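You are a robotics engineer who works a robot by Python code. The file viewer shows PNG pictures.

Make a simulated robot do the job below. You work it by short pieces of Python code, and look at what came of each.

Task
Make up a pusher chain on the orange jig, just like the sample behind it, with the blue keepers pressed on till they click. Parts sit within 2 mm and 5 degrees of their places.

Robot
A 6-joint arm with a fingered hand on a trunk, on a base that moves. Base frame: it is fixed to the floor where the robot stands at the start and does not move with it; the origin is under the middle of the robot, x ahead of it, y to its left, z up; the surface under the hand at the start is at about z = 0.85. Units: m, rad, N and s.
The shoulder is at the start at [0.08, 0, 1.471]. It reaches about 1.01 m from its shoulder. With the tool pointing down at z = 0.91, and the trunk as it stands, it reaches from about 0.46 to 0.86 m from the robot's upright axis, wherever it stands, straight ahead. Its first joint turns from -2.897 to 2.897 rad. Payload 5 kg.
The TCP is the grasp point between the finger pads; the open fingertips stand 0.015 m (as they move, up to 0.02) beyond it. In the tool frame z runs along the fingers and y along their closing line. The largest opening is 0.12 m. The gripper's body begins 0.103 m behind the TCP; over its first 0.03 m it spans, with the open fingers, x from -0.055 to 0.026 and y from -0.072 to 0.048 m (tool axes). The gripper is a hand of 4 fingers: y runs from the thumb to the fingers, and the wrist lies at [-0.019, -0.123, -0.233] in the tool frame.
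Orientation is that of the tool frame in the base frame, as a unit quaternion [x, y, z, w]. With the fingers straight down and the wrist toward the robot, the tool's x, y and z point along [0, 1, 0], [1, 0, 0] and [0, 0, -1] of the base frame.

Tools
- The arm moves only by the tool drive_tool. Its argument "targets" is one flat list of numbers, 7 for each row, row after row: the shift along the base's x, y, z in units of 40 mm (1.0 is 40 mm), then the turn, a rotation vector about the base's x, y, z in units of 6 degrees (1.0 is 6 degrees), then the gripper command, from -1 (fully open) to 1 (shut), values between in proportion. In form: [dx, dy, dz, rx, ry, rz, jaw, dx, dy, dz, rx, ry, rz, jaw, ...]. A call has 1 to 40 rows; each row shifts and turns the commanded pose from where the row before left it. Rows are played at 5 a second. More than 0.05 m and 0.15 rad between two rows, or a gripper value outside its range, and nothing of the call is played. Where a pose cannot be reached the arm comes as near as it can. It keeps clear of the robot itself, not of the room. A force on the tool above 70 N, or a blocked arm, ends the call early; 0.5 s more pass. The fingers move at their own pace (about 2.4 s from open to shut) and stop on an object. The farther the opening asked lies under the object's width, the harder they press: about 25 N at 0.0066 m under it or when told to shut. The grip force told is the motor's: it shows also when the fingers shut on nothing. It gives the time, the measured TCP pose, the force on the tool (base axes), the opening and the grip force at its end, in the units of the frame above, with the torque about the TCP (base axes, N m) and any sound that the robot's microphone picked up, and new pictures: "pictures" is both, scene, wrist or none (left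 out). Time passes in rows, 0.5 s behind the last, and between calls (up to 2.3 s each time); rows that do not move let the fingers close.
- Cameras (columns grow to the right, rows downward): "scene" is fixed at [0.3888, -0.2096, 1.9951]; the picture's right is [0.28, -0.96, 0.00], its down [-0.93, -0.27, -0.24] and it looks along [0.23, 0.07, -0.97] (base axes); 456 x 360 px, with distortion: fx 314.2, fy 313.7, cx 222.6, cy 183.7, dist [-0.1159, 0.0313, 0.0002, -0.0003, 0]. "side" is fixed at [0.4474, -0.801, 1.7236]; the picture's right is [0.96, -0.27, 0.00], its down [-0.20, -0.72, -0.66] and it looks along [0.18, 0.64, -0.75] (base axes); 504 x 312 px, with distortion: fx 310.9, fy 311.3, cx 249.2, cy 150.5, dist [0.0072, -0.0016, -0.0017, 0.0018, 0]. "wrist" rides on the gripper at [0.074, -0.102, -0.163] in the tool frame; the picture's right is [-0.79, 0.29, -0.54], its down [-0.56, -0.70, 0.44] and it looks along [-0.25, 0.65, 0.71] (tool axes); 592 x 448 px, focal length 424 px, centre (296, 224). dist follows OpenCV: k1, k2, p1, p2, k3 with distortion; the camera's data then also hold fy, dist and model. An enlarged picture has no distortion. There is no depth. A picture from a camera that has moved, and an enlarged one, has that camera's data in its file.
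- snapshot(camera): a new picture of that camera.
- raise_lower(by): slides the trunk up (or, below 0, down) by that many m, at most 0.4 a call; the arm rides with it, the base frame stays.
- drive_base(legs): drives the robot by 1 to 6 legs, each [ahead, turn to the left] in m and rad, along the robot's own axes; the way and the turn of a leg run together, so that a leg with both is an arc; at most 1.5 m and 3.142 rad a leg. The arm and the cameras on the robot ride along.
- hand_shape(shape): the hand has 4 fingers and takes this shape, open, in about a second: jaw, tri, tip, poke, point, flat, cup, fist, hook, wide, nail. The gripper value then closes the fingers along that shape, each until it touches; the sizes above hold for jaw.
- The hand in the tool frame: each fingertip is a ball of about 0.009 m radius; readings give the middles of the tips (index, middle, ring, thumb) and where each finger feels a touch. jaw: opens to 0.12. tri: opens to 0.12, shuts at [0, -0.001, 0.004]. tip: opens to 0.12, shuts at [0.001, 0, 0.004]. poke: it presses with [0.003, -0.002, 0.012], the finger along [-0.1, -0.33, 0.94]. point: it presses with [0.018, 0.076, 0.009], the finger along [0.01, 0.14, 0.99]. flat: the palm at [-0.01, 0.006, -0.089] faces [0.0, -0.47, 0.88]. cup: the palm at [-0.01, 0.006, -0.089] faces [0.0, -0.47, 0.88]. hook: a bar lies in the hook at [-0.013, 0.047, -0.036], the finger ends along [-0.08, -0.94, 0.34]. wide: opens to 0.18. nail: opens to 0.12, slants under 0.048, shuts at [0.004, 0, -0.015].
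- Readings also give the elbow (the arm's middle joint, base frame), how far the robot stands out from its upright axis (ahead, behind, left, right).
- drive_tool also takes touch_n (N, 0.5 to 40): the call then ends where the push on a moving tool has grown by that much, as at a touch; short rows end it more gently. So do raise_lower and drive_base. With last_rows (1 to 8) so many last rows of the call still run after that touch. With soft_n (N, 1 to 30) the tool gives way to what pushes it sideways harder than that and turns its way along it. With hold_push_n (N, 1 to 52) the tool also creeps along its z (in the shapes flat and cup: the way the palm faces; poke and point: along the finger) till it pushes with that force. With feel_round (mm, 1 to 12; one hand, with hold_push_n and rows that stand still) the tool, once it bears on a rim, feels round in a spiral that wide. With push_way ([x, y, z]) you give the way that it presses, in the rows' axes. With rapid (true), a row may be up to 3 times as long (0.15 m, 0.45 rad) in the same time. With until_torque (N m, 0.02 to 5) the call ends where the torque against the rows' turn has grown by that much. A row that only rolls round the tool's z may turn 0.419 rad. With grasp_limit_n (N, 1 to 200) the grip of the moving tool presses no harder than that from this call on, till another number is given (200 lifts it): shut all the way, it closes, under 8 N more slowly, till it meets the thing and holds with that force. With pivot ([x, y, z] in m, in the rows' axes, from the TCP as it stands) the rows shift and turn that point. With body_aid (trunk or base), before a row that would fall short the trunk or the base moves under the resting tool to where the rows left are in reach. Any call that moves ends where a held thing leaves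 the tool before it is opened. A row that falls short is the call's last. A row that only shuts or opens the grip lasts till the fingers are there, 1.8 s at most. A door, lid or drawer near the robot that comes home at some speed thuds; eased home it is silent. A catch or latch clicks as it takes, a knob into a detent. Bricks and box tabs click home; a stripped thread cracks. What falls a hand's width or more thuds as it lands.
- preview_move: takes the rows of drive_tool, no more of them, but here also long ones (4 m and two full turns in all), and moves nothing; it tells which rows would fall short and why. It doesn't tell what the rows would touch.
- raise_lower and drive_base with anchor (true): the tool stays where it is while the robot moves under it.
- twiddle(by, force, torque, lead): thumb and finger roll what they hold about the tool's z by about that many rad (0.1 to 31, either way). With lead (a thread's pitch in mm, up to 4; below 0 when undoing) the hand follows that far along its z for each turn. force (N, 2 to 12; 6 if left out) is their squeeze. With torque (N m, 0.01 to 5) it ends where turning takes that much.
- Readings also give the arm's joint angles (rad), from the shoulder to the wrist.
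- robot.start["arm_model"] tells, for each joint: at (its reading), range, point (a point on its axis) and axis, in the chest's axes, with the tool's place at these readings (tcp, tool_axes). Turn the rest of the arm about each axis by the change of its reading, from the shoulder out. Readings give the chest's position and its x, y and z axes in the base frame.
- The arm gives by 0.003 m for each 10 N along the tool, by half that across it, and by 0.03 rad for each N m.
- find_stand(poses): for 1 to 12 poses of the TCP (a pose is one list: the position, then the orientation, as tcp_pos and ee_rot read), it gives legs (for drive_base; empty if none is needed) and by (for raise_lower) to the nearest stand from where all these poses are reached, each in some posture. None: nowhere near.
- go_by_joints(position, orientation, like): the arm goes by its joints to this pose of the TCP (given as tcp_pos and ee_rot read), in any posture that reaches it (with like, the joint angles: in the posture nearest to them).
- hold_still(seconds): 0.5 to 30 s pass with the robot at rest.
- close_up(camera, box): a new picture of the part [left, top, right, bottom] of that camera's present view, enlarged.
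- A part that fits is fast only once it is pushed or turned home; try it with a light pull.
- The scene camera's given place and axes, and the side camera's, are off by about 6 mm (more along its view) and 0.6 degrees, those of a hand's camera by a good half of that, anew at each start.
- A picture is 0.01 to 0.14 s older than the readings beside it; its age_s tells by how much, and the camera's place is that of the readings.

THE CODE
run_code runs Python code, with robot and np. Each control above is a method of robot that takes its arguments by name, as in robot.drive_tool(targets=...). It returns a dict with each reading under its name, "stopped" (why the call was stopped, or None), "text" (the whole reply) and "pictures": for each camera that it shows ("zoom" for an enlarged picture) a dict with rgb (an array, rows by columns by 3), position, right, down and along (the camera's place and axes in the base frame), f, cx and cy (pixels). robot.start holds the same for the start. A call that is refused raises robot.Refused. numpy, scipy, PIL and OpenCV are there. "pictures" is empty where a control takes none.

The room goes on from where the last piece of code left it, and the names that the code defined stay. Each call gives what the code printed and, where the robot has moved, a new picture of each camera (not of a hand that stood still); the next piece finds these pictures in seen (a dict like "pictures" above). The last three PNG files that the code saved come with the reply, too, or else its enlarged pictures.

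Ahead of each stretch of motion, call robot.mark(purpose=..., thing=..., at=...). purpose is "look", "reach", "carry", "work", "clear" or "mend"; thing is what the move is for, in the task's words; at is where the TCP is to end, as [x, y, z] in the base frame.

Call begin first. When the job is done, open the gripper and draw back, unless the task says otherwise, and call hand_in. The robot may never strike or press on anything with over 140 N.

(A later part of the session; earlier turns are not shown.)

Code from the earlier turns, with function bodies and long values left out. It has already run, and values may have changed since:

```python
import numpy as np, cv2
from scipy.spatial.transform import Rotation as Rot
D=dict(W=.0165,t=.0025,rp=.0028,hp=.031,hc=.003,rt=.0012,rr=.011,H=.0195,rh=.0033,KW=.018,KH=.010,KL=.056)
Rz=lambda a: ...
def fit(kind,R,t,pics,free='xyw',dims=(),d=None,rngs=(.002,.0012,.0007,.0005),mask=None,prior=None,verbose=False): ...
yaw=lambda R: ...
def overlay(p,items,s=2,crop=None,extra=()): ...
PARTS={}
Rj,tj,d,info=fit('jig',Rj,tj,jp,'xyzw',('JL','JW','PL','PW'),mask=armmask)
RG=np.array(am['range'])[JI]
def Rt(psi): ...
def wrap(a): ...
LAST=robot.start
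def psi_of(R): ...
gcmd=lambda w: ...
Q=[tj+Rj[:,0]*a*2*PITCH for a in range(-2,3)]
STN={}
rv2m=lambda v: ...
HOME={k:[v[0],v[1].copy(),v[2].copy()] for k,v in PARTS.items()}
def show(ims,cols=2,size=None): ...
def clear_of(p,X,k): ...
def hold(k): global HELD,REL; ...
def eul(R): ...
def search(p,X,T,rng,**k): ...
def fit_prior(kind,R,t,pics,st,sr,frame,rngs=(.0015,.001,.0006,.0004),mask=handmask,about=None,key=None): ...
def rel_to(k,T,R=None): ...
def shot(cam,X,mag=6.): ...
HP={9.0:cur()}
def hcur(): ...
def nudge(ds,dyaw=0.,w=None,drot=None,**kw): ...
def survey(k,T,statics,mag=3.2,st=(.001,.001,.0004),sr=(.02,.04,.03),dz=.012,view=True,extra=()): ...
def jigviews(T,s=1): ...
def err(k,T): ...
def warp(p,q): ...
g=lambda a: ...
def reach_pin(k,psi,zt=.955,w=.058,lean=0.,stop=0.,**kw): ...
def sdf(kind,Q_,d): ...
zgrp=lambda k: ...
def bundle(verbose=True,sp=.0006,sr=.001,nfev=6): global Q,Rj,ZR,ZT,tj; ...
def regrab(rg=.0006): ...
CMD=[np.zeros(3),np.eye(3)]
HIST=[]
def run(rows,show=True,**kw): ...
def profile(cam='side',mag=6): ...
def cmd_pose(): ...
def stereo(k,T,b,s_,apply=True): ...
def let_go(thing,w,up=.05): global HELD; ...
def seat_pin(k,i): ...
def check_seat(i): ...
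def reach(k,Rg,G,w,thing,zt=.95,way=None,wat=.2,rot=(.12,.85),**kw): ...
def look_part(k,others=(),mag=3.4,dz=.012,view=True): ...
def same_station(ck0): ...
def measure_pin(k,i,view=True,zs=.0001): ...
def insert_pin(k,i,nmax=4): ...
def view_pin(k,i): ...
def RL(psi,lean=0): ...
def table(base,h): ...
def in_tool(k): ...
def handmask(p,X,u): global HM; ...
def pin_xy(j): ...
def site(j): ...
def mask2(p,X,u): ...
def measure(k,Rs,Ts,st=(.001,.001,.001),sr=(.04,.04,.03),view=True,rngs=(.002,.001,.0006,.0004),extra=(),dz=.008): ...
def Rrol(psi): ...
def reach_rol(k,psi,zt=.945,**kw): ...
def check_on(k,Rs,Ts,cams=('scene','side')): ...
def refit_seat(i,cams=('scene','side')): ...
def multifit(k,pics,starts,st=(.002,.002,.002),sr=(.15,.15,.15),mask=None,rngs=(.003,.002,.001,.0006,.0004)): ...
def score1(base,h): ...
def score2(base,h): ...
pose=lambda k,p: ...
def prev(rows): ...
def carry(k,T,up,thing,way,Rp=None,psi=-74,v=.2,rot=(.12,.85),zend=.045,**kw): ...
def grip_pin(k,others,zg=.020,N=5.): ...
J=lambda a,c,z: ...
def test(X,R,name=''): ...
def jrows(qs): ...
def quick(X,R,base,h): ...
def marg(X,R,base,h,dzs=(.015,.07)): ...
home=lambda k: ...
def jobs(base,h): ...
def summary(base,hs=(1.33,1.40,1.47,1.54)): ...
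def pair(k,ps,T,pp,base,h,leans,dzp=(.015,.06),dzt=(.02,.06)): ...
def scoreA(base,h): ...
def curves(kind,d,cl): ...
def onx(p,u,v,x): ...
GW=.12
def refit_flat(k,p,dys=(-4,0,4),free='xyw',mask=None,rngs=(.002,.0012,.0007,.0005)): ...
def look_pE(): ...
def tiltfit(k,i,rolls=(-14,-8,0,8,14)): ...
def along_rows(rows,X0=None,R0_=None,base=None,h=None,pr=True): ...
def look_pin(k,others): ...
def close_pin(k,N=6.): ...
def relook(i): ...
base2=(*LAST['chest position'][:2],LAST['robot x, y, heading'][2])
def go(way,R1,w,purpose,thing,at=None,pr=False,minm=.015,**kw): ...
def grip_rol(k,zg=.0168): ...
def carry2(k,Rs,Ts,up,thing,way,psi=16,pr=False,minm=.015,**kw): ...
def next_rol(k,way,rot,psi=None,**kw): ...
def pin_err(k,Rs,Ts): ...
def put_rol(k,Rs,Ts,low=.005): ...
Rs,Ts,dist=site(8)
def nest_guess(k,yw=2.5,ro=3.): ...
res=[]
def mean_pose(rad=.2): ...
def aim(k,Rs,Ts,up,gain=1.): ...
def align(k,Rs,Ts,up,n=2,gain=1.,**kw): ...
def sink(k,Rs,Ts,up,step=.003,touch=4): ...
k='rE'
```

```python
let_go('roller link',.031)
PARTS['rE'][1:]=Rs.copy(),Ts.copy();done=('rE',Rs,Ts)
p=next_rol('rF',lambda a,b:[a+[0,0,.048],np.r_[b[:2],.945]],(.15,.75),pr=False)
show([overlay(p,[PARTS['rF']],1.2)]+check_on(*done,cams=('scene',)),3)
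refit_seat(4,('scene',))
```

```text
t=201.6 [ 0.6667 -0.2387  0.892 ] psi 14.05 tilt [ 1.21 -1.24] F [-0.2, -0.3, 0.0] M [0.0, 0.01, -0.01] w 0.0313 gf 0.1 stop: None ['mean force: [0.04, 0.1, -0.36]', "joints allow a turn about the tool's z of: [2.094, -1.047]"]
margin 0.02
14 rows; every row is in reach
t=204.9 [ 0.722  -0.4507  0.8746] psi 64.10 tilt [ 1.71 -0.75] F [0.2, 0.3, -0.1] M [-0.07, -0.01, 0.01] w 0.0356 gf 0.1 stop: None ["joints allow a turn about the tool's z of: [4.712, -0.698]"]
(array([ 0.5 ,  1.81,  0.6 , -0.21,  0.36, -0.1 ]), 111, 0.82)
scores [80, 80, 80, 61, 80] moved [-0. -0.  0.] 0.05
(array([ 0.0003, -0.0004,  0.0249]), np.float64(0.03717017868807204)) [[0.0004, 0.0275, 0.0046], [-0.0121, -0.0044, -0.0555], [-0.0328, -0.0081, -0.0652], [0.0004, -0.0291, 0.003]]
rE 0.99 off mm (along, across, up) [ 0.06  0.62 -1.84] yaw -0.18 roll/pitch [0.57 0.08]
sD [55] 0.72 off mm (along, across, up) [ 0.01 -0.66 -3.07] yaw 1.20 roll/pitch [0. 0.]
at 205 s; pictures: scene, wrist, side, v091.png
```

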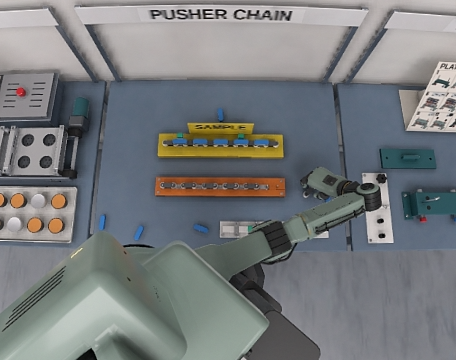

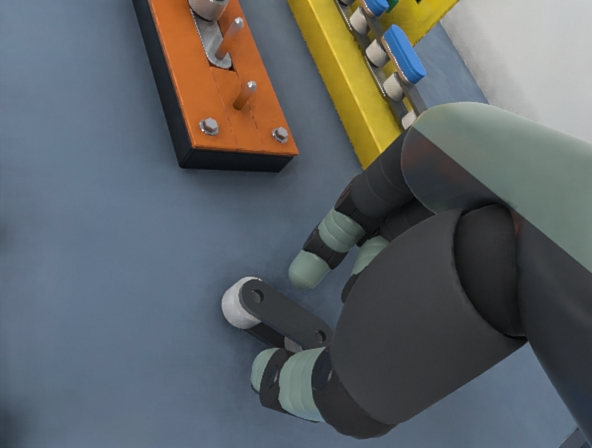

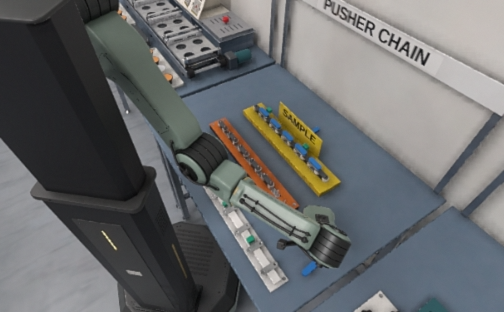

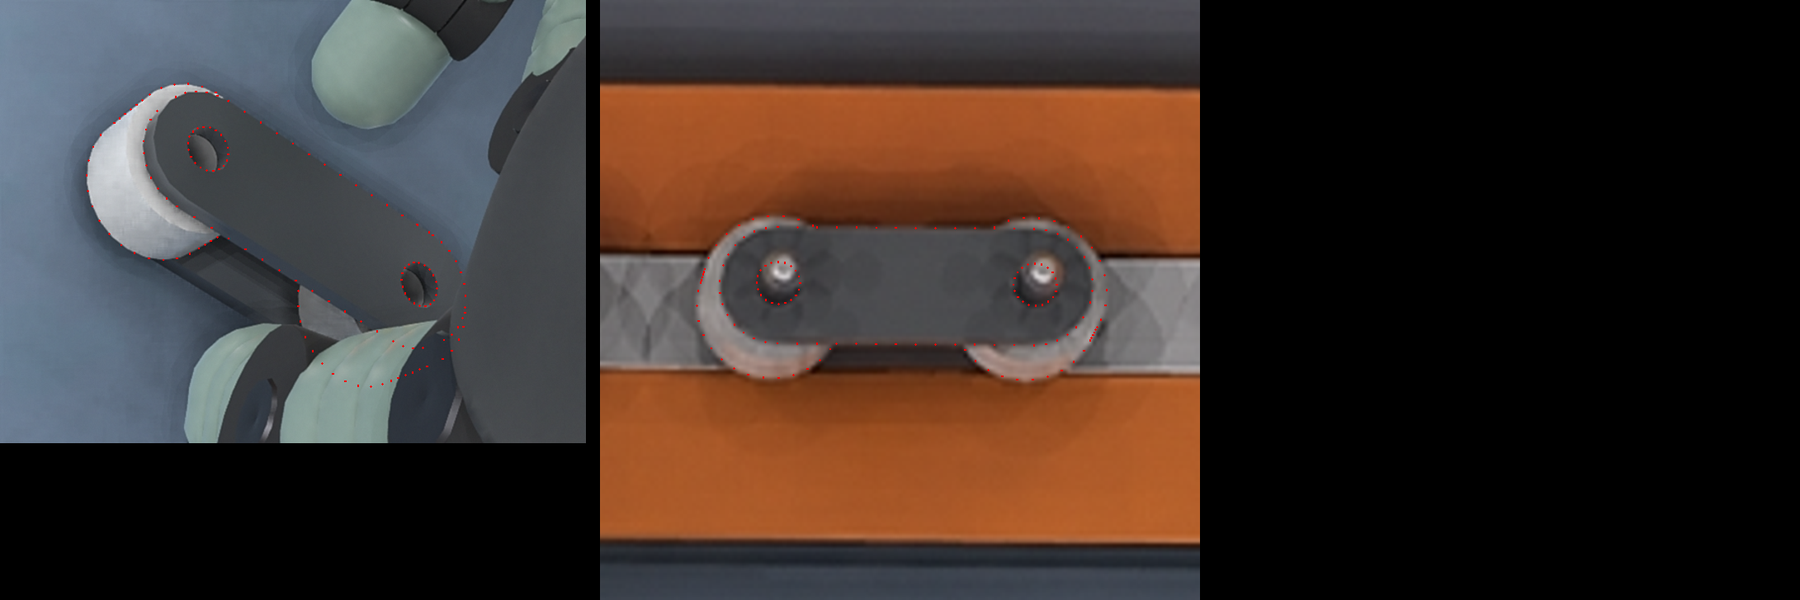

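```python
def flat_on(k,z,cams=('scene','side')):
    kind,R,t=PARTS[k];ps=[shot(c,t) for c in cams]
    R,t,d,info=fit(kind,Rz(np.radians(yaw(R))),np.r_[t[:2],z],ps,'xyw',rngs=(.001,.0006,.0004),mask=lambda p,X,u:clear_of(p,X,k));PARTS[k][1:]=R,t
    print(k,info['n'],round(info['inl'],2),np.round((t-tj)@Rj*1e3,2),round((yaw(R)-yaw(Rj)+90)%180-90,2))
for kk in ('rA','rB','rD','rC','rE'): flat_on(kk,tj[2])
refit_seat(4,('scene','side'))
def grip_rol(k,zg=.0168):
    l,dy=in_tool(k);X,Rh=hcur();e=Rh@(l-[.0010,-.0014,zg])
    nudge([e*[1,1,.5],e*[0,0,.5]],dy if abs(dy)>.5 else 0)
    look_part(k,[],view=False);ck=LAST['clock']
    run([[0,0,0,0,0,0,1]],grasp_limit_n=7.9);same_station(ck);print(LAST['fingertips'])
    nest_guess(k);p=shot('wrist',PARTS[k][2]+[0,0,.012],3.4)
    multifit(k,[p],[(0,0,0),(4,0,0),(-4,0,0),(0,0,3),(0,0,-3)],st=(.001,.001,.0007),sr=(.04,.04,.03),mask=handmask,rngs=(.002,.001,.0006,.0004));print(eul(PARTS[k][1]),in_tool(k))
    return overlay(p,[PARTS[k]],1.6)
k='rF';show([grip_rol(k)],1)
```

```text
rA [139, 140] 0.91 [-190.08   -0.3     0.  ] -1.17
rB [121, 112] 0.92 [-114.31    0.03    0.  ] 0.78
rD [123, 117] 0.9 [-38.34  -0.35   0.  ] -0.22
rC [129, 125] 0.93 [37.78 -0.5   0.  ] -0.11
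rE [128, 116] 0.94 [113.57  -0.51   0.  ] 0.03
sD [51, 64] 0.76 off mm (along, across, up) [-0.06 -0.58 -3.07] yaw 0.81 roll/pitch [0. 0.]
t=205.7 [ 0.7236 -0.4504  0.8666] psi 64.10 tilt [ 1.71 -0.75] F [-0.4, -1.1, -0.3] M [0.01, -0.02, -0.02] w 0.0356 gf 0.1 stop: None ["joints allow a turn about the tool's z of: [4.538, -0.524]"]
hand (array([ 0.01,  2.09,  0.8 , -0.41,  0.27,  0.09]), 94, 0.84) in tool (array([ 0.0013, -0.0018,  0.0165]), np.float64(0.05330111011669203))
t=207.2 [ 0.7238 -0.4504  0.8667] psi 64.10 tilt [ 1.71 -0.75] F [-0.1, -0.4, 0.4] M [0.0, 0.0, 0.04] w 0.012 gf 7.8 stop: None ['mean force: [-0.06, -0.29, 0.05]', 'touch: [[0.0014, 0.0054, 0.0001], -, -, [0.0003, -0.0123, -0.0011]]', "joints allow a turn about the tool's z of: [4.538, -0.524]"]
[[0.0019, 0.0099, 0.0044], [-0.0118, -0.0039, -0.0582], [-0.0336, -0.0076, -0.068], [0.0002, -0.0175, 0.0038]]
[68, 67, 67, 69, 66] 0.92 [75]
[0.87 0.02] (array([ 0.0017, -0.0037,  0.0135]), np.float64(4.4586790613107325))
at 207 s; pictures: scene, wrist, side, v092.png
```

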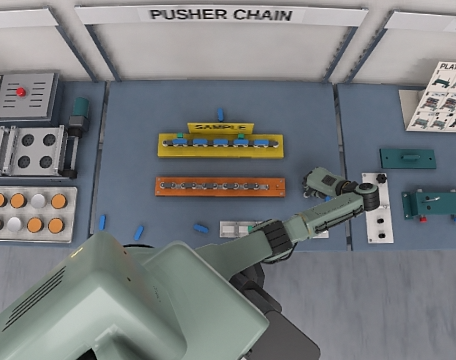

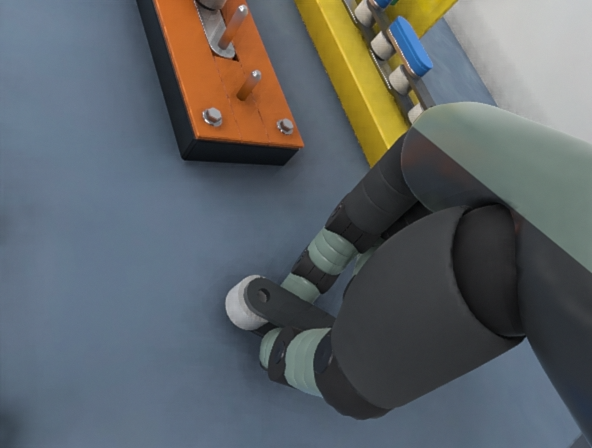

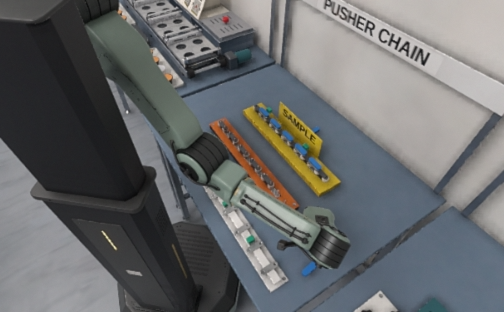

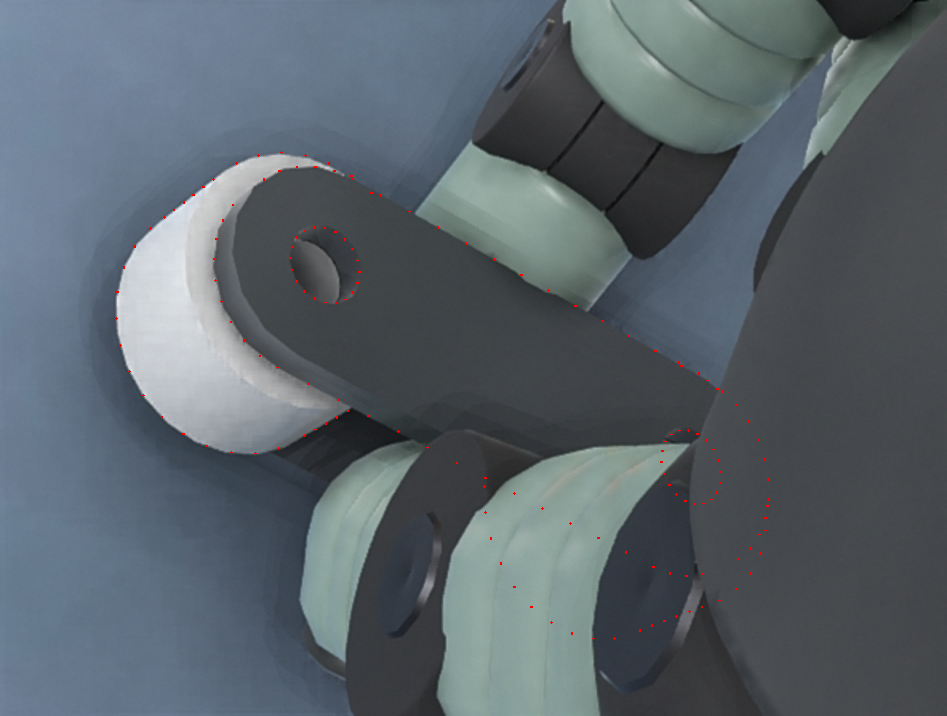

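```python
k='rF';Rs,Ts,dist=site(10);print(dist,(Ts-tj)@Rj,yaw(Rs))
PARTS[k][1]=Rz(np.radians(-1.7))@PARTS[k][1];hold(k)
r=carry2(k,Rs,Ts,.033,'roller link',lambda a,b:[np.r_[a[:2],.94],b+[0,0,.02]],rot=(.15,.8),blend=.035)
if not r['stopped']: b,s_,ps=measure(k,Rs,Ts);print(pin_err(k,Rs,Ts),aim(k,Rs,Ts,.0315))
```

```text
0.03806771964604805 [ 0.19   -0.0002  0.    ] -73.08187441939315
margin 0.06
12 rows; every row is in reach
t=210.0 [ 0.6939 -0.3105  0.9196] psi 14.13 tilt [ 0.3  -1.11] F [-0.4, -0.3, -0.8] M [0.01, 0.02, 0.0] w 0.0107 gf 8.0 stop: None ['touch: [[0.0037, 0.0062, 0.0002], -, -, [0.002, -0.0106, -0.0008]]', "joints allow a turn about the tool's z of: [2.269, -0.873]"]
hand (array([ 1.56,  0.86,  0.45,  0.17, -0.05, -0.42]), 89, 0.95) part {'dt': array([ 0.93, -0.55, -2.01]), 'dr': array([ 0.32,  0.2 , -1.5 ]), 'n': [74, 80], 'inl': 0.81}
rF off mm (along, across, up) [-0.12  0.4  35.52] yaw 1.49 roll/pitch [-0.12  0.29]
[[-0.1137 -0.0902 35.6173]
 [-0.1271  0.8992 35.427 ]] (array([ 0.0001, -0.0005, -0.0035]), array([-0.0023, -0.0039, -0.0261]))
at 210 s; pictures: scene, wrist, side, v093.png
```

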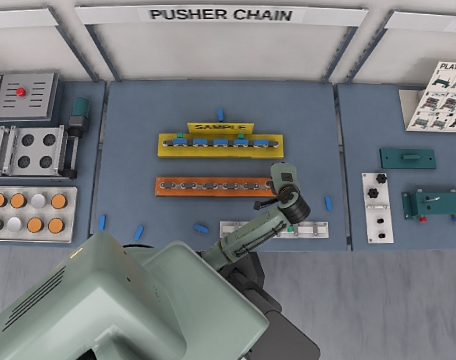

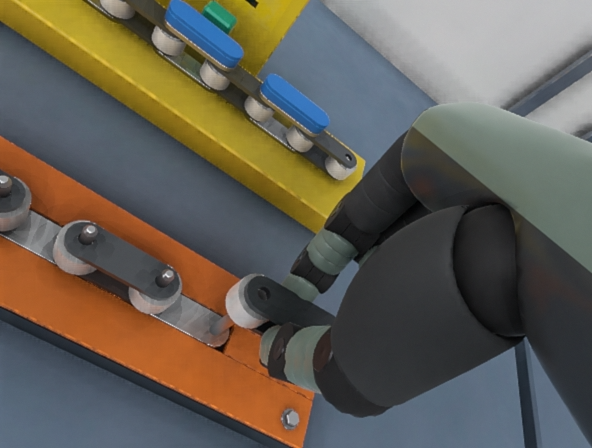

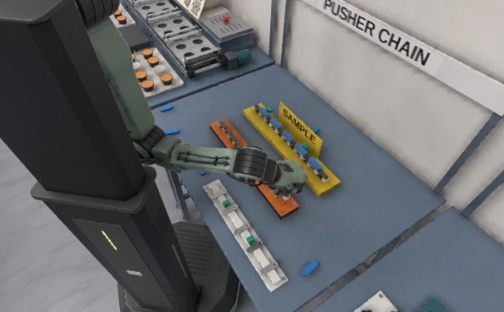

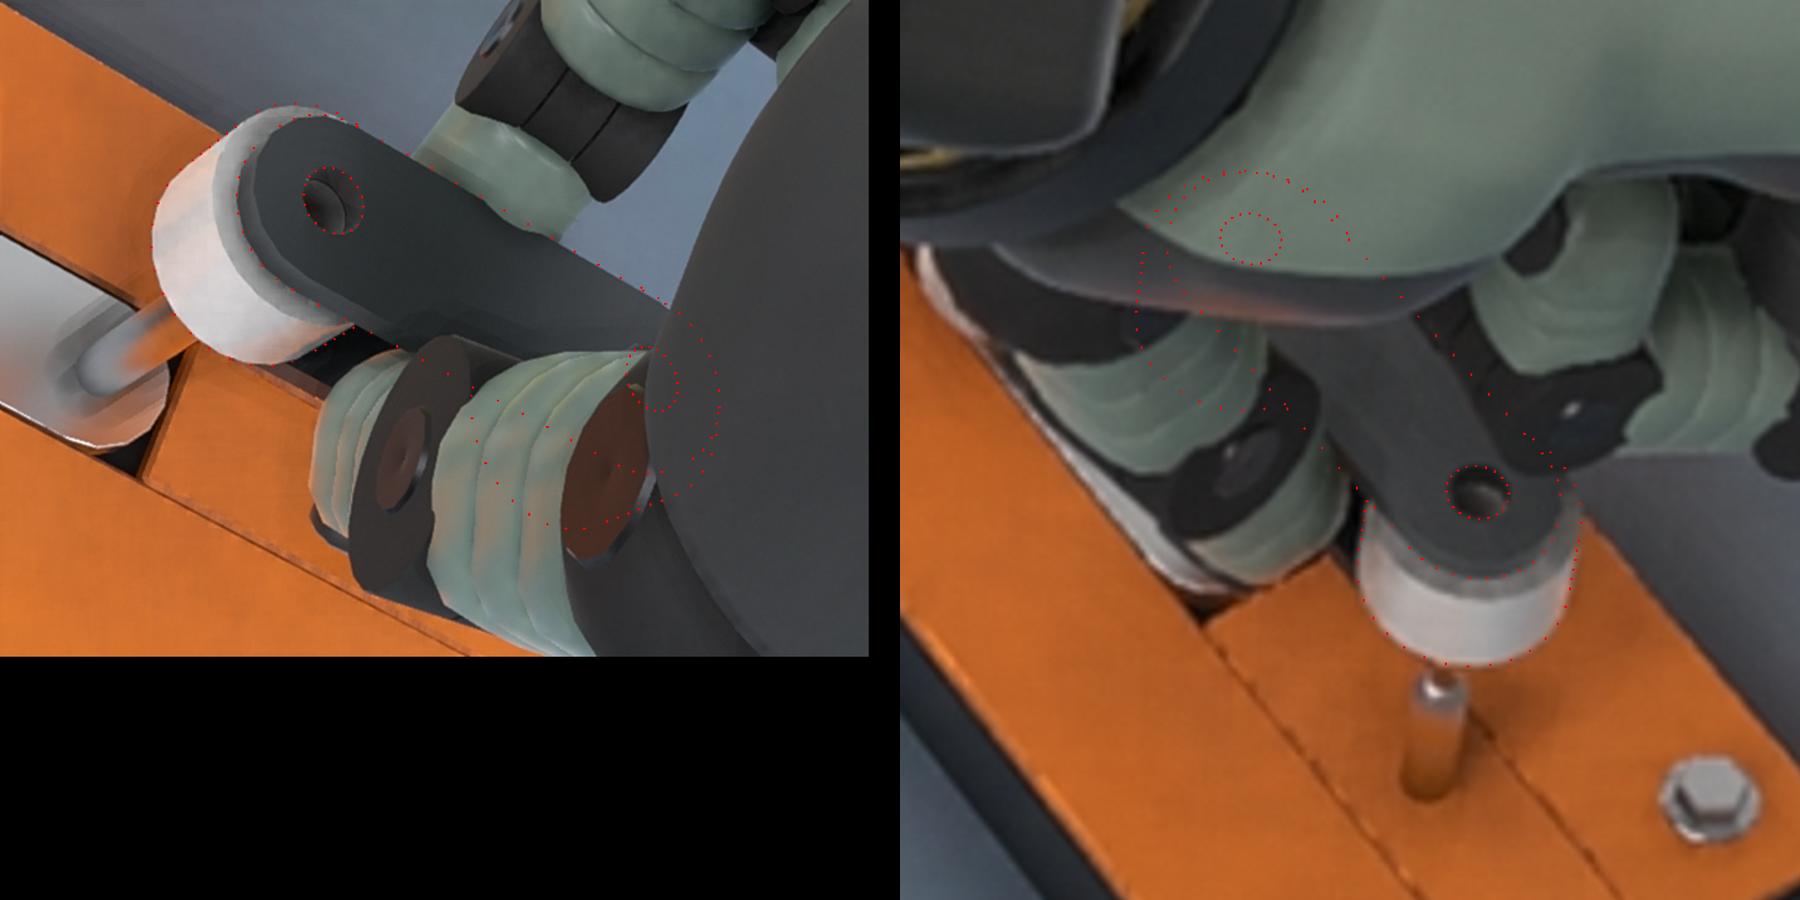

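```python
Te=J(.209,0,tj[2]+.01);s2=shot('side',Te)
Rf,tf,d,info=fit('jig',PARTS['jig'][1],PARTS['jig'][2],[s2],'xy',rngs=(.0015,.001,.0006,.0004),mask=lambda p,X,u:mask2(p,X,u)&((X-tj)@Rj[:,0]>.19));print(info['n'],info['inl'],(tf-tj)@Rj*1e3)
print(in_tool(k))
nest_guess(k,4.);b=shot('wrist',PARTS[k][2]+[0,0,.008],3.2)
multifit(k,[b],[(0,0,0),(3,0,0),(0,0,2),(0,0,-2)],st=(.001,.001,.0007),sr=(.04,.04,.03),mask=handmask,rngs=(.002,.001,.0006,.0004));print(in_tool(k),rel_to(k,Ts,Rs))
show([overlay(b,[PARTS[k]],1.5),overlay(s2,[PARTS['jig'],PARTS[k]],5,(Te+[0,0,.015],.045))])
```

```text
[52] 1.0 [-0.1586 -0.0032  0.    ]
(array([ 0.0026, -0.0043,  0.0114]), np.float64(4.261717366547259))
[69, 69, 69, 69] 0.95 [73]
(array([ 0.0021, -0.0033,  0.0132]), np.float64(4.2547170878596035)) off mm (along, across, up) [ 0.38  1.45 33.76] yaw 1.49 roll/pitch [-0.08  0.49]
at 210 s; pictures: v094.png
```

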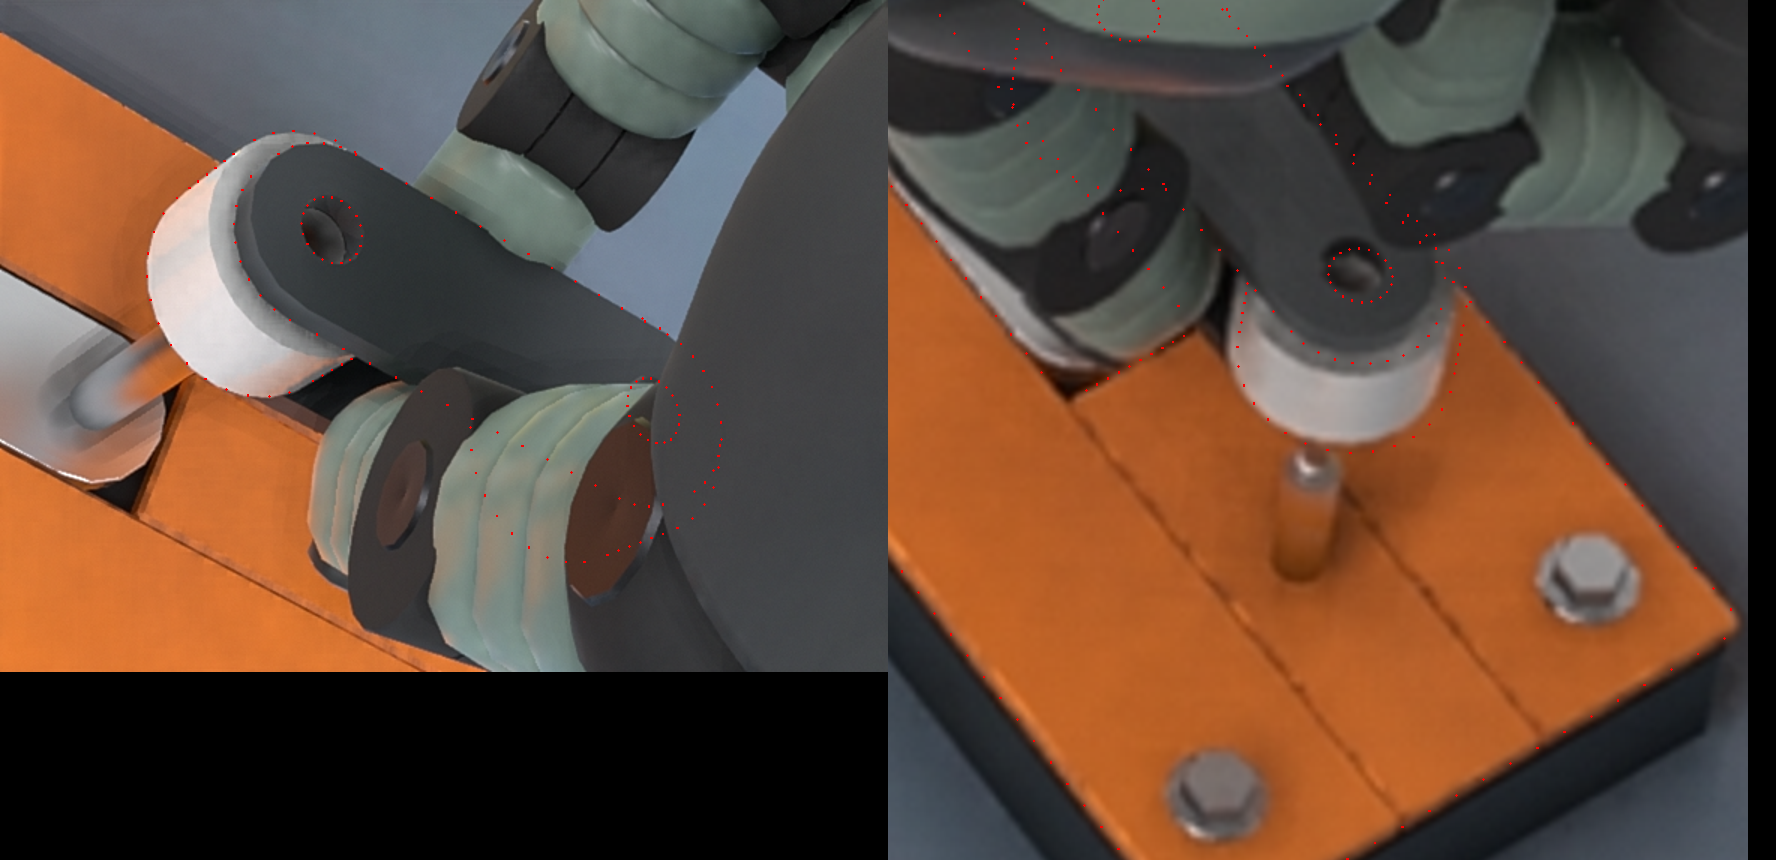

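```python
k='rF';measure(k,Rs,Ts,view=False);measure(k,Rs,Ts,view=False)
r=sink(k,Rs,Ts,.007);b,s_,ps=measure(k,Rs,Ts)
```

```text
hand (array([ 1.23,  2.1 ,  0.33,  0.55, -0.11, -0.38]), 104, 0.93) part {'dt': array([ 0.12, -0.23, -0.39]), 'dr': array([-0.04,  0.06,  0.03]), 'n': [71, 76], 'inl': 0.89}
rF off mm (along, across, up) [-1.04  1.28 34.02] yaw 1.46 roll/pitch [-0.03  0.56]
hand (array([ 1.22,  2.12,  0.33,  0.55, -0.13, -0.39]), 104, 0.93) part {'dt': array([-0.03,  0.11,  0.21]), 'dr': array([ 0.12,  0.08, -0.09]), 'n': [69, 77], 'inl': 0.89}
rF off mm (along, across, up) [-1.04  1.36 33.83] yaw 1.55 roll/pitch [-0.14  0.65]
lateral [  0.48  -0.93 -26.37]
t=212.4 [ 0.6927 -0.3101  0.8937] psi 12.76 tilt [-0.27 -1.25] F [-0.2, -0.1, -0.3] M [-0.03, -0.01, 0.02] w 0.011 gf 8.6 stop: None ['touch: [[0.0029, 0.0067, 0.0017], -, -, [0.0014, -0.0108, -0.0001]]', "joints allow a turn about the tool's z of: [2.269, -1.047]"]
hand (array([ 1.83,  0.54,  0.26, -0.25,  0.24,  0.02]), 74, 0.84) part {'dt': array([ 0.27,  0.3 , -0.55]), 'dr': array([ 1.48, -0.77,  1.45]), 'n': [64, 78], 'inl': 0.86}
rF off mm (along, across, up) [0.44 0.12 7.9 ] yaw -1.29 roll/pitch [-1.71 -0.54]
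at 213 s; pictures: scene, wrist, side, v095.png
```

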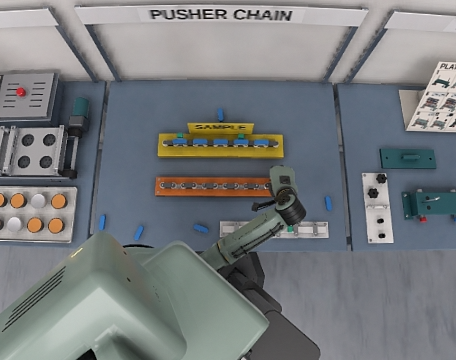

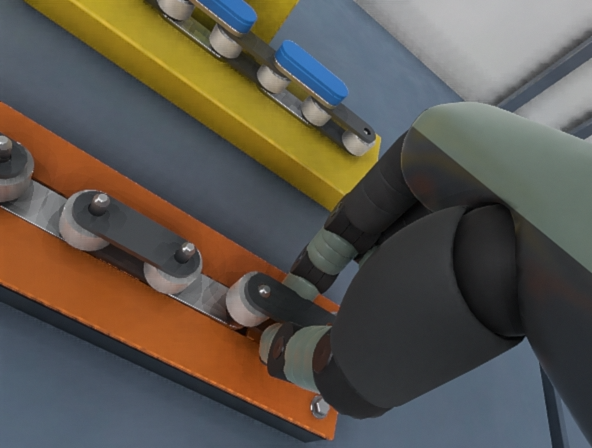

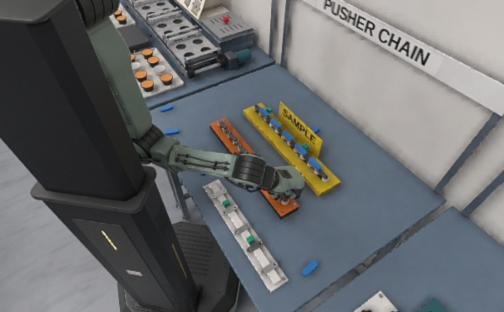

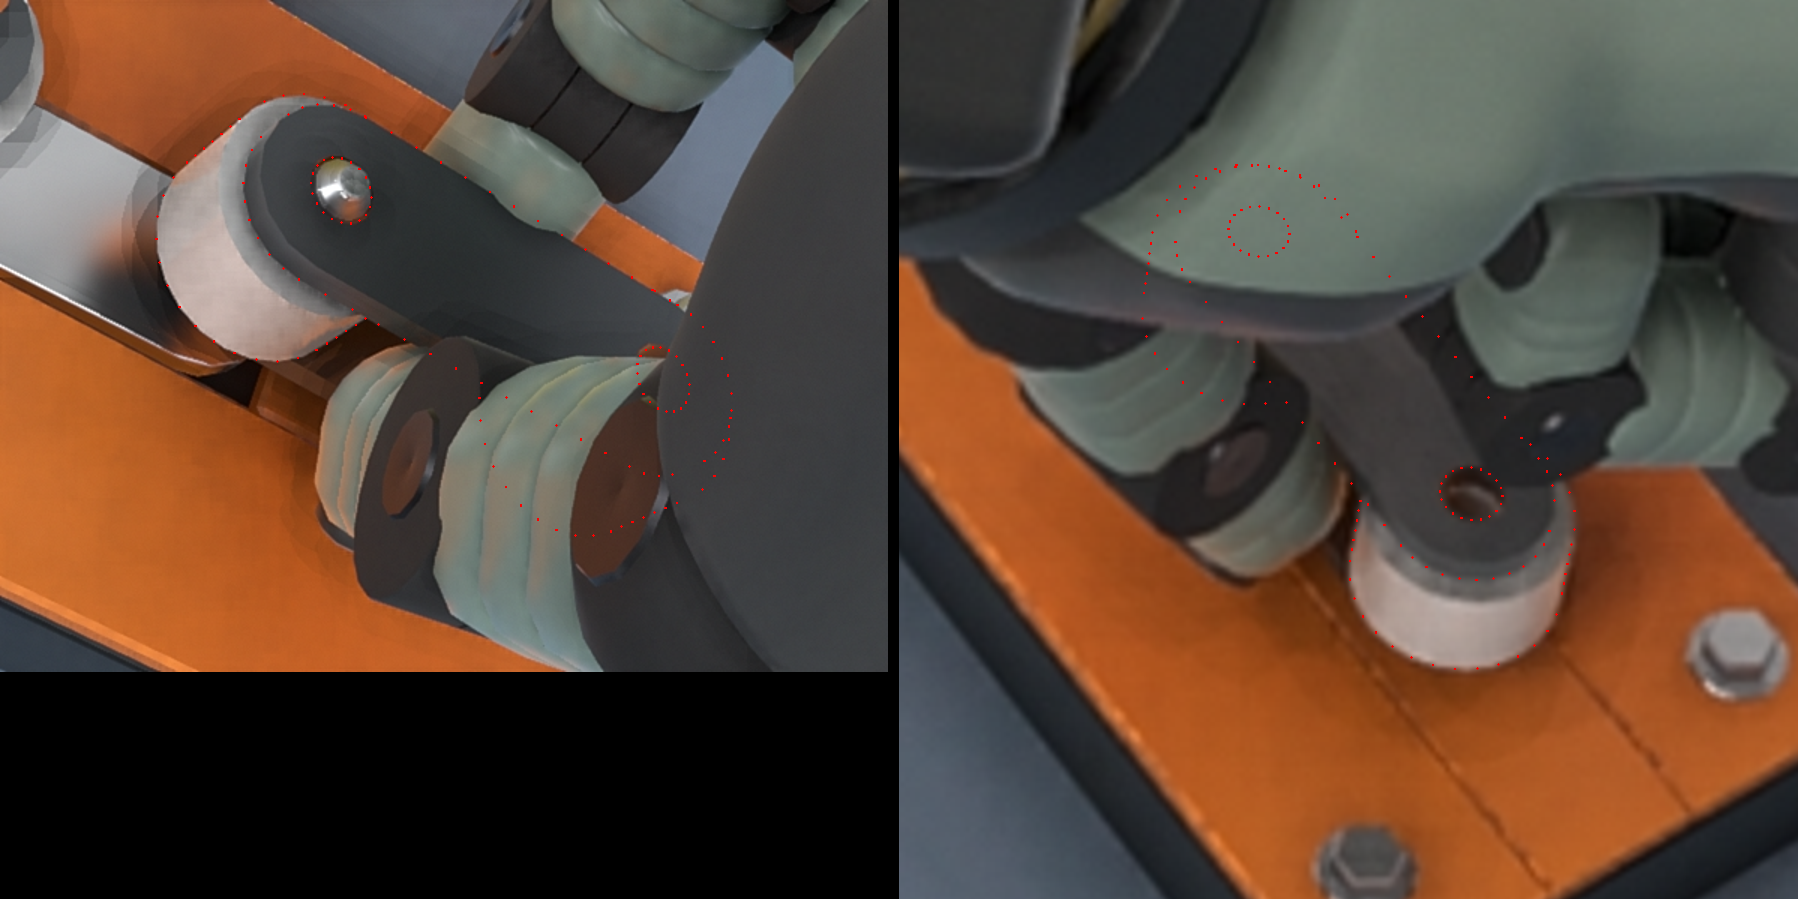

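```python
ims=[]
for kk in ('t1','t2','t3','t4','t5'):
    t=PARTS[kk][2];p=shot('side',t);ims.append(overlay(p,[],4,(t,.06)))
t=PARTS['t5'][2];p=shot('scene',t);ims.append(overlay(p,[],4,(t,.06)))
show(ims,3);print(D)
```

```text
{'W': 0.017, 't': 0.003, 'rp': 0.003, 'hp': np.float64(0.03211045823215628), 'hc': 0.003, 'rt': np.float64(0.0010619862428816278), 'rr': 0.011, 'H': 0.019, 'rh': 0.0032, 'KW': 0.0168, 'KH': 0.011, 'KL': 0.0545, 'JL': np.float64(0.47860054353095194), 'JW': np.float64(0.069783061840275), 'PL': np.float64(0.056176367317364403), 'PW': np.float64(0.01820418520254169), 'gy': 0.022, 'gl': 0.022, 'gw': 0.016, 'gz': 0.017, 'pd': np.float64(0.0025873631784021534), 'ch': 0.0005, 'rg': np.float64(0.00029978622184258317)}
at 213 s; pictures: v096.png
```

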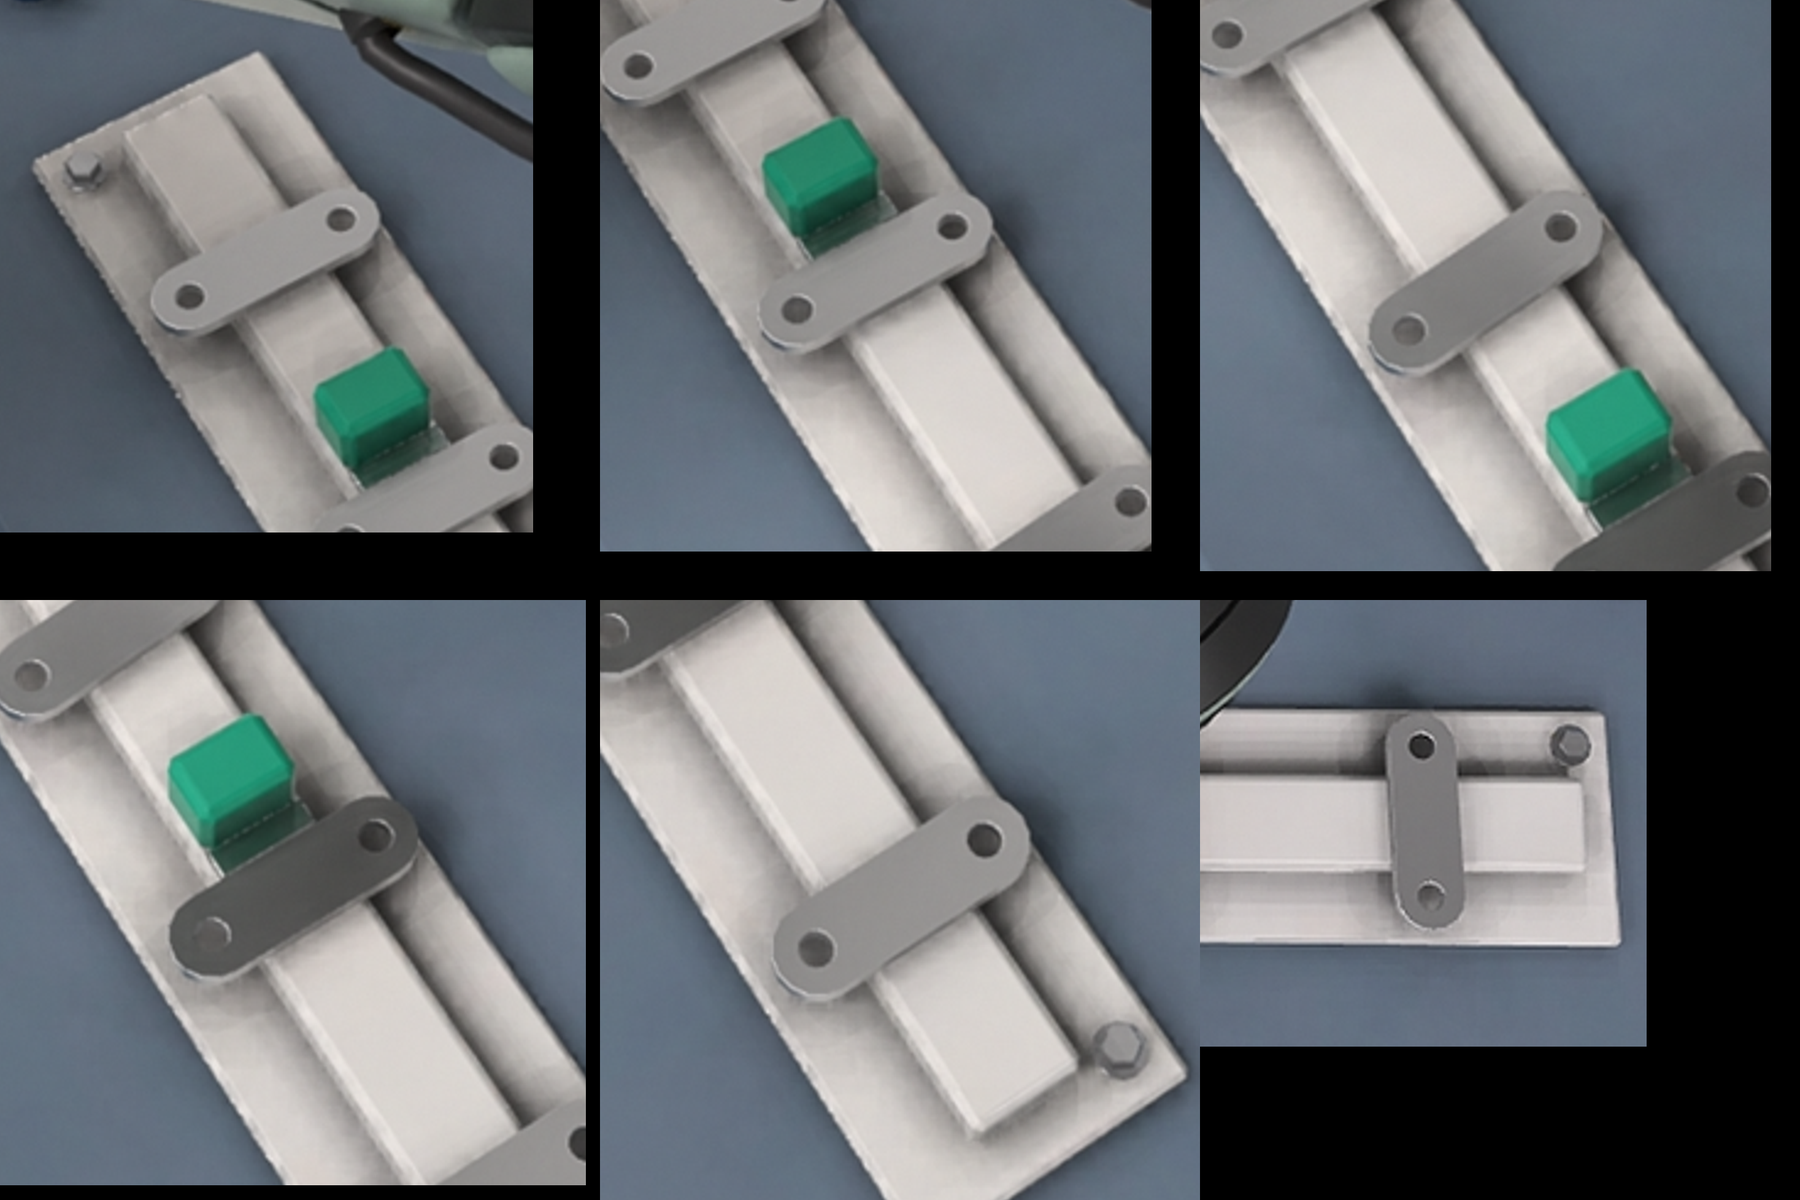

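```python
def Rn(psi,a=-3.5): return Rt(psi)@rv2m([np.radians(a),0,0])
def jobs2(base,h):
    m={};lo=(-.006,.07)
    for k in('t2','t4'): m[k]=marg(home(k)+HOME[k][1]@[0,.022,0],Rn(106),base,h,lo)
    for k,p in(('t1',-74),('t3',-69),('t5',-74),('kA',104),('kB',85),('kC',-2),('kD',-67),('kE',88)):
        c=[(marg(home(k),Rn(a),base,h,(-.006,.13 if k=='kE' else .07)),a) for a in(p,wrap(p+180)) if -100<a<125];m[k]=max(c)[0]
    for i in range(5): m['q%d'%i]=marg(Q[i],Rn(16),base,h,(.012,.07))
    return m
need=['t2','t4','t1','t3','kA','kB','kC','kD','q0','q1','q2','q3','q4']
out=[]
for x in np.arange(-.14,.25,.03):
  for y in np.arange(-.62,.0,.03):
    for hd in (10,20,30,40,50,60,66):
      for h in (1.42,1.47,1.52,1.555):
        b_=(x,y,np.radians(hd));m=jobs2(b_,h);out.append((min(m[a] for a in need),x,y,hd,h,m))
out.sort(key=lambda a:-a[0])
for o in out[:14]: print('%.3f'%o[0],np.round(o[1:5],3),' '.join('%s:%.2f'%a for a in o[5].items()))
print({a:round(v,2) for a,v in jobs2(base2,1.47).items()})
```

```text
0.065 [ 0.04  -0.38  50.     1.555] t2:0.09 t4:0.06 t1:0.16 t3:0.24 t5:0.29 kA:0.10 kB:0.34 kC:0.08 kD:0.31 kE:-2.54 q0:0.46 q1:0.39 q2:0.35 q3:0.34 q4:0.34
0.051 [-0.02 -0.35 20.    1.52] t2:0.06 t4:0.05 t1:0.12 t3:0.37 t5:0.45 kA:0.14 kB:0.40 kC:0.16 kD:0.26 kE:-2.69 q0:0.53 q1:0.50 q2:0.48 q3:0.49 q4:0.51
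0.046 [ 0.04  -0.38  40.     1.555] t2:0.09 t4:0.05 t1:0.14 t3:0.24 t5:0.30 kA:0.08 kB:0.34 kC:0.07 kD:0.39 kE:-2.47 q0:0.46 q1:0.40 q2:0.36 q3:0.35 q4:0.36
0.040 [ 0.07  -0.38  66.     1.555] t2:0.07 t4:0.04 t1:0.16 t3:0.20 t5:0.21 kA:0.27 kB:0.29 kC:0.05 kD:0.36 kE:-2.43 q0:0.39 q1:0.32 q2:0.29 q3:0.27 q4:0.26
0.036 [ 0.01 -0.38 50.    1.52] t2:0.05 t4:0.04 t1:0.12 t3:0.30 t5:0.34 kA:0.22 kB:0.40 kC:0.14 kD:0.31 kE:-2.63 q0:0.52 q1:0.45 q2:0.41 q3:0.40 q4:0.40
0.035 [ 0.01  -0.32  10.     1.555] t2:0.08 t4:0.03 t1:0.18 t3:0.27 t5:0.39 kA:0.20 kB:0.30 kC:0.07 kD:0.27 kE:-2.54 q0:0.42 q1:0.39 q2:0.39 q3:0.40 q4:0.45
0.026 [ 0.04  -0.35  40.     1.555] t2:0.06 t4:0.04 t1:0.17 t3:0.23 t5:0.30 kA:0.32 kB:0.29 kC:0.03 kD:0.35 kE:-2.43 q0:0.42 q1:0.36 q2:0.34 q3:0.33 q4:0.35
0.026 [ 0.04  -0.35  30.     1.555] t2:0.06 t4:0.03 t1:0.15 t3:0.22 t5:0.31 kA:0.29 kB:0.29 kC:0.03 kD:0.42 kE:-2.37 q0:0.41 q1:0.36 q2:0.34 q3:0.34 q4:0.36
0.025 [-0.02 -0.41 66.    1.47] t2:0.03 t4:0.03 t1:0.06 t3:0.29 t5:0.36 kA:0.08 kB:0.48 kC:0.24 kD:0.21 kE:-2.89 q0:0.59 q1:0.52 q2:0.47 q3:0.44 q4:0.43
0.025 [ 0.07  -0.38  60.     1.555] t2:0.06 t4:0.03 t1:0.15 t3:0.20 t5:0.22 kA:0.29 kB:0.29 kC:0.04 kD:0.38 kE:-2.37 q0:0.40 q1:0.33 q2:0.29 q3:0.27 q4:0.27
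0.024 [-0.02 -0.32 10.    1.52] t2:0.04 t4:0.02 t1:0.13 t3:0.35 t5:0.47 kA:0.29 kB:0.35 kC:0.13 kD:0.27 kE:-2.64 q0:0.49 q1:0.46 q2:0.46 q3:0.48 q4:0.52
0.018 [ 0.04  -0.35  20.     1.555] t2:0.07 t4:0.02 t1:0.13 t3:0.22 t5:0.31 kA:0.23 kB:0.29 kC:0.05 kD:0.47 kE:-2.34 q0:0.41 q1:0.36 q2:0.34 q3:0.34 q4:0.37
0.017 [ 0.04  -0.35  10.     1.555] t2:0.09 t4:0.02 t1:0.14 t3:0.21 t5:0.32 kA:0.13 kB:0.29 kC:0.07 kD:0.51 kE:-2.33 q0:0.40 q1:0.36 q2:0.34 q3:0.34 q4:0.37
0.015 [ 0.01 -0.38 40.    1.52] t2:0.05 t4:0.01 t1:0.10 t3:0.31 t5:0.36 kA:0.20 kB:0.40 kC:0.14 kD:0.40 kE:-2.56 q0:0.52 q1:0.46 q2:0.43 q3:0.41 q4:0.42
{'t2': np.float64(-0.53), 't4': np.float64(-0.47), 't1': np.float64(0.06), 't3': np.float64(0.22), 't5': np.float64(0.12), 'kA': np.float64(-0.02), 'kB': np.float64(-0.18), 'kC': np.float64(0.19), 'kD': np.float64(0.09), 'kE': np.float64(-0.22), 'q0': np.float64(-0.1), 'q1': np.float64(0.05), 'q2': np.float64(0.14), 'q3': np.float64(0.16), 'q4': np.float64(0.14)}
at 213 s; pictures: none, as the robot has not moved
```

```python
for h in (1.38,1.40,1.42,1.44,1.47):
    print(h,'kE',[(p,[round(quick(home('kE')+[0,0,dz],Rn(p),base2,h)[0],2) for dz in(-.006,.06,.125)]) for p in(88,-92)],'t5',[round(quick(home('t5')+[0,0,dz],Rn(-74),base2,h)[0],2) for dz in(-.006,.06)],'q',[round(marg(Q[i],Rn(16),base2,h,(.012,.07)),2) for i in(1,2,4)],'kD',round(marg(home('kD'),Rn(-67),base2,h,(-.006,.07)),2))
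print(RG,LAST['joint angles'])
for p in (88,-92): test(home('kE')+[0,0,-.006],Rn(p),'kE %d'%p)
test(home('t5')+[0,0,-.006],Rn(-74),'t5')
```

```text
1.38 kE [(88, [np.float64(0.3), np.float64(0.23), np.float64(0.11)]), (-92, [np.float64(0.18), np.float64(0.03), np.float64(-0.09)])] t5 [np.float64(0.12), np.float64(-0.01)] q [np.float64(0.05), np.float64(0.13), np.float64(-0.01)] kD 0.01
1.4 kE [(88, [np.float64(0.35), np.float64(0.27), np.float64(0.14)]), (-92, [np.float64(0.24), np.float64(0.07), np.float64(-0.06)])] t5 [np.float64(0.13), np.float64(0.03)] q [np.float64(0.05), np.float64(0.13), np.float64(0.03)] kD 0.06
1.42 kE [(88, [np.float64(0.31), np.float64(0.31), np.float64(0.18)]), (-92, [np.float64(0.23), np.float64(0.12), np.float64(-0.02)])] t5 [np.float64(0.13), np.float64(0.08)] q [np.float64(0.05), np.float64(0.13), np.float64(0.08)] kD 0.09
1.44 kE [(88, [np.float64(0.19), np.float64(0.36), np.float64(0.22)]), (-92, [np.float64(0.09), np.float64(0.16), np.float64(0.02)])] t5 [np.float64(0.13), np.float64(0.12)] q [np.float64(0.05), np.float64(0.13), np.float64(0.13)] kD 0.09
1.47 kE [(88, [np.float64(-0.22), np.float64(0.38), np.float64(0.28)]), (-92, [np.float64(-0.28), np.float64(0.25), np.float64(0.08)])] t5 [np.float64(0.14), np.float64(0.13)] q [np.float64(0.05), np.float64(0.14), np.float64(0.14)] kD 0.09
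[[-2.8623  2.8623]
 [-1.1519  2.1642]
 [ 0.0349  2.5656]
 [-2.8623  2.8623]
 [-2.0071  2.0071]
 [-3.002   3.002 ]] [1.869, -0.024, 0.0, 1.888, 0.529, -1.45, -0.904]
kE 88 [ 1.23  0.91  0.21  0.75 -1.26 -1.91] every row is in reach
kE -92 [ 0.79  0.92  0.21 -0.65 -1.44  2.14] would fall short: row 1 (row 1: the arm is stretched; short by 0.007 m and 0.035 rad; the last pose is in reach with the trunk moved by -0.15 m; with body_aid the robot looks for a place from which the rows are in reach)
t5 [ 1.99 -0.08  1.82 -0.32 -1.11  0.49] every row is in reach
at 213 s; pictures: scene, wrist, side
```

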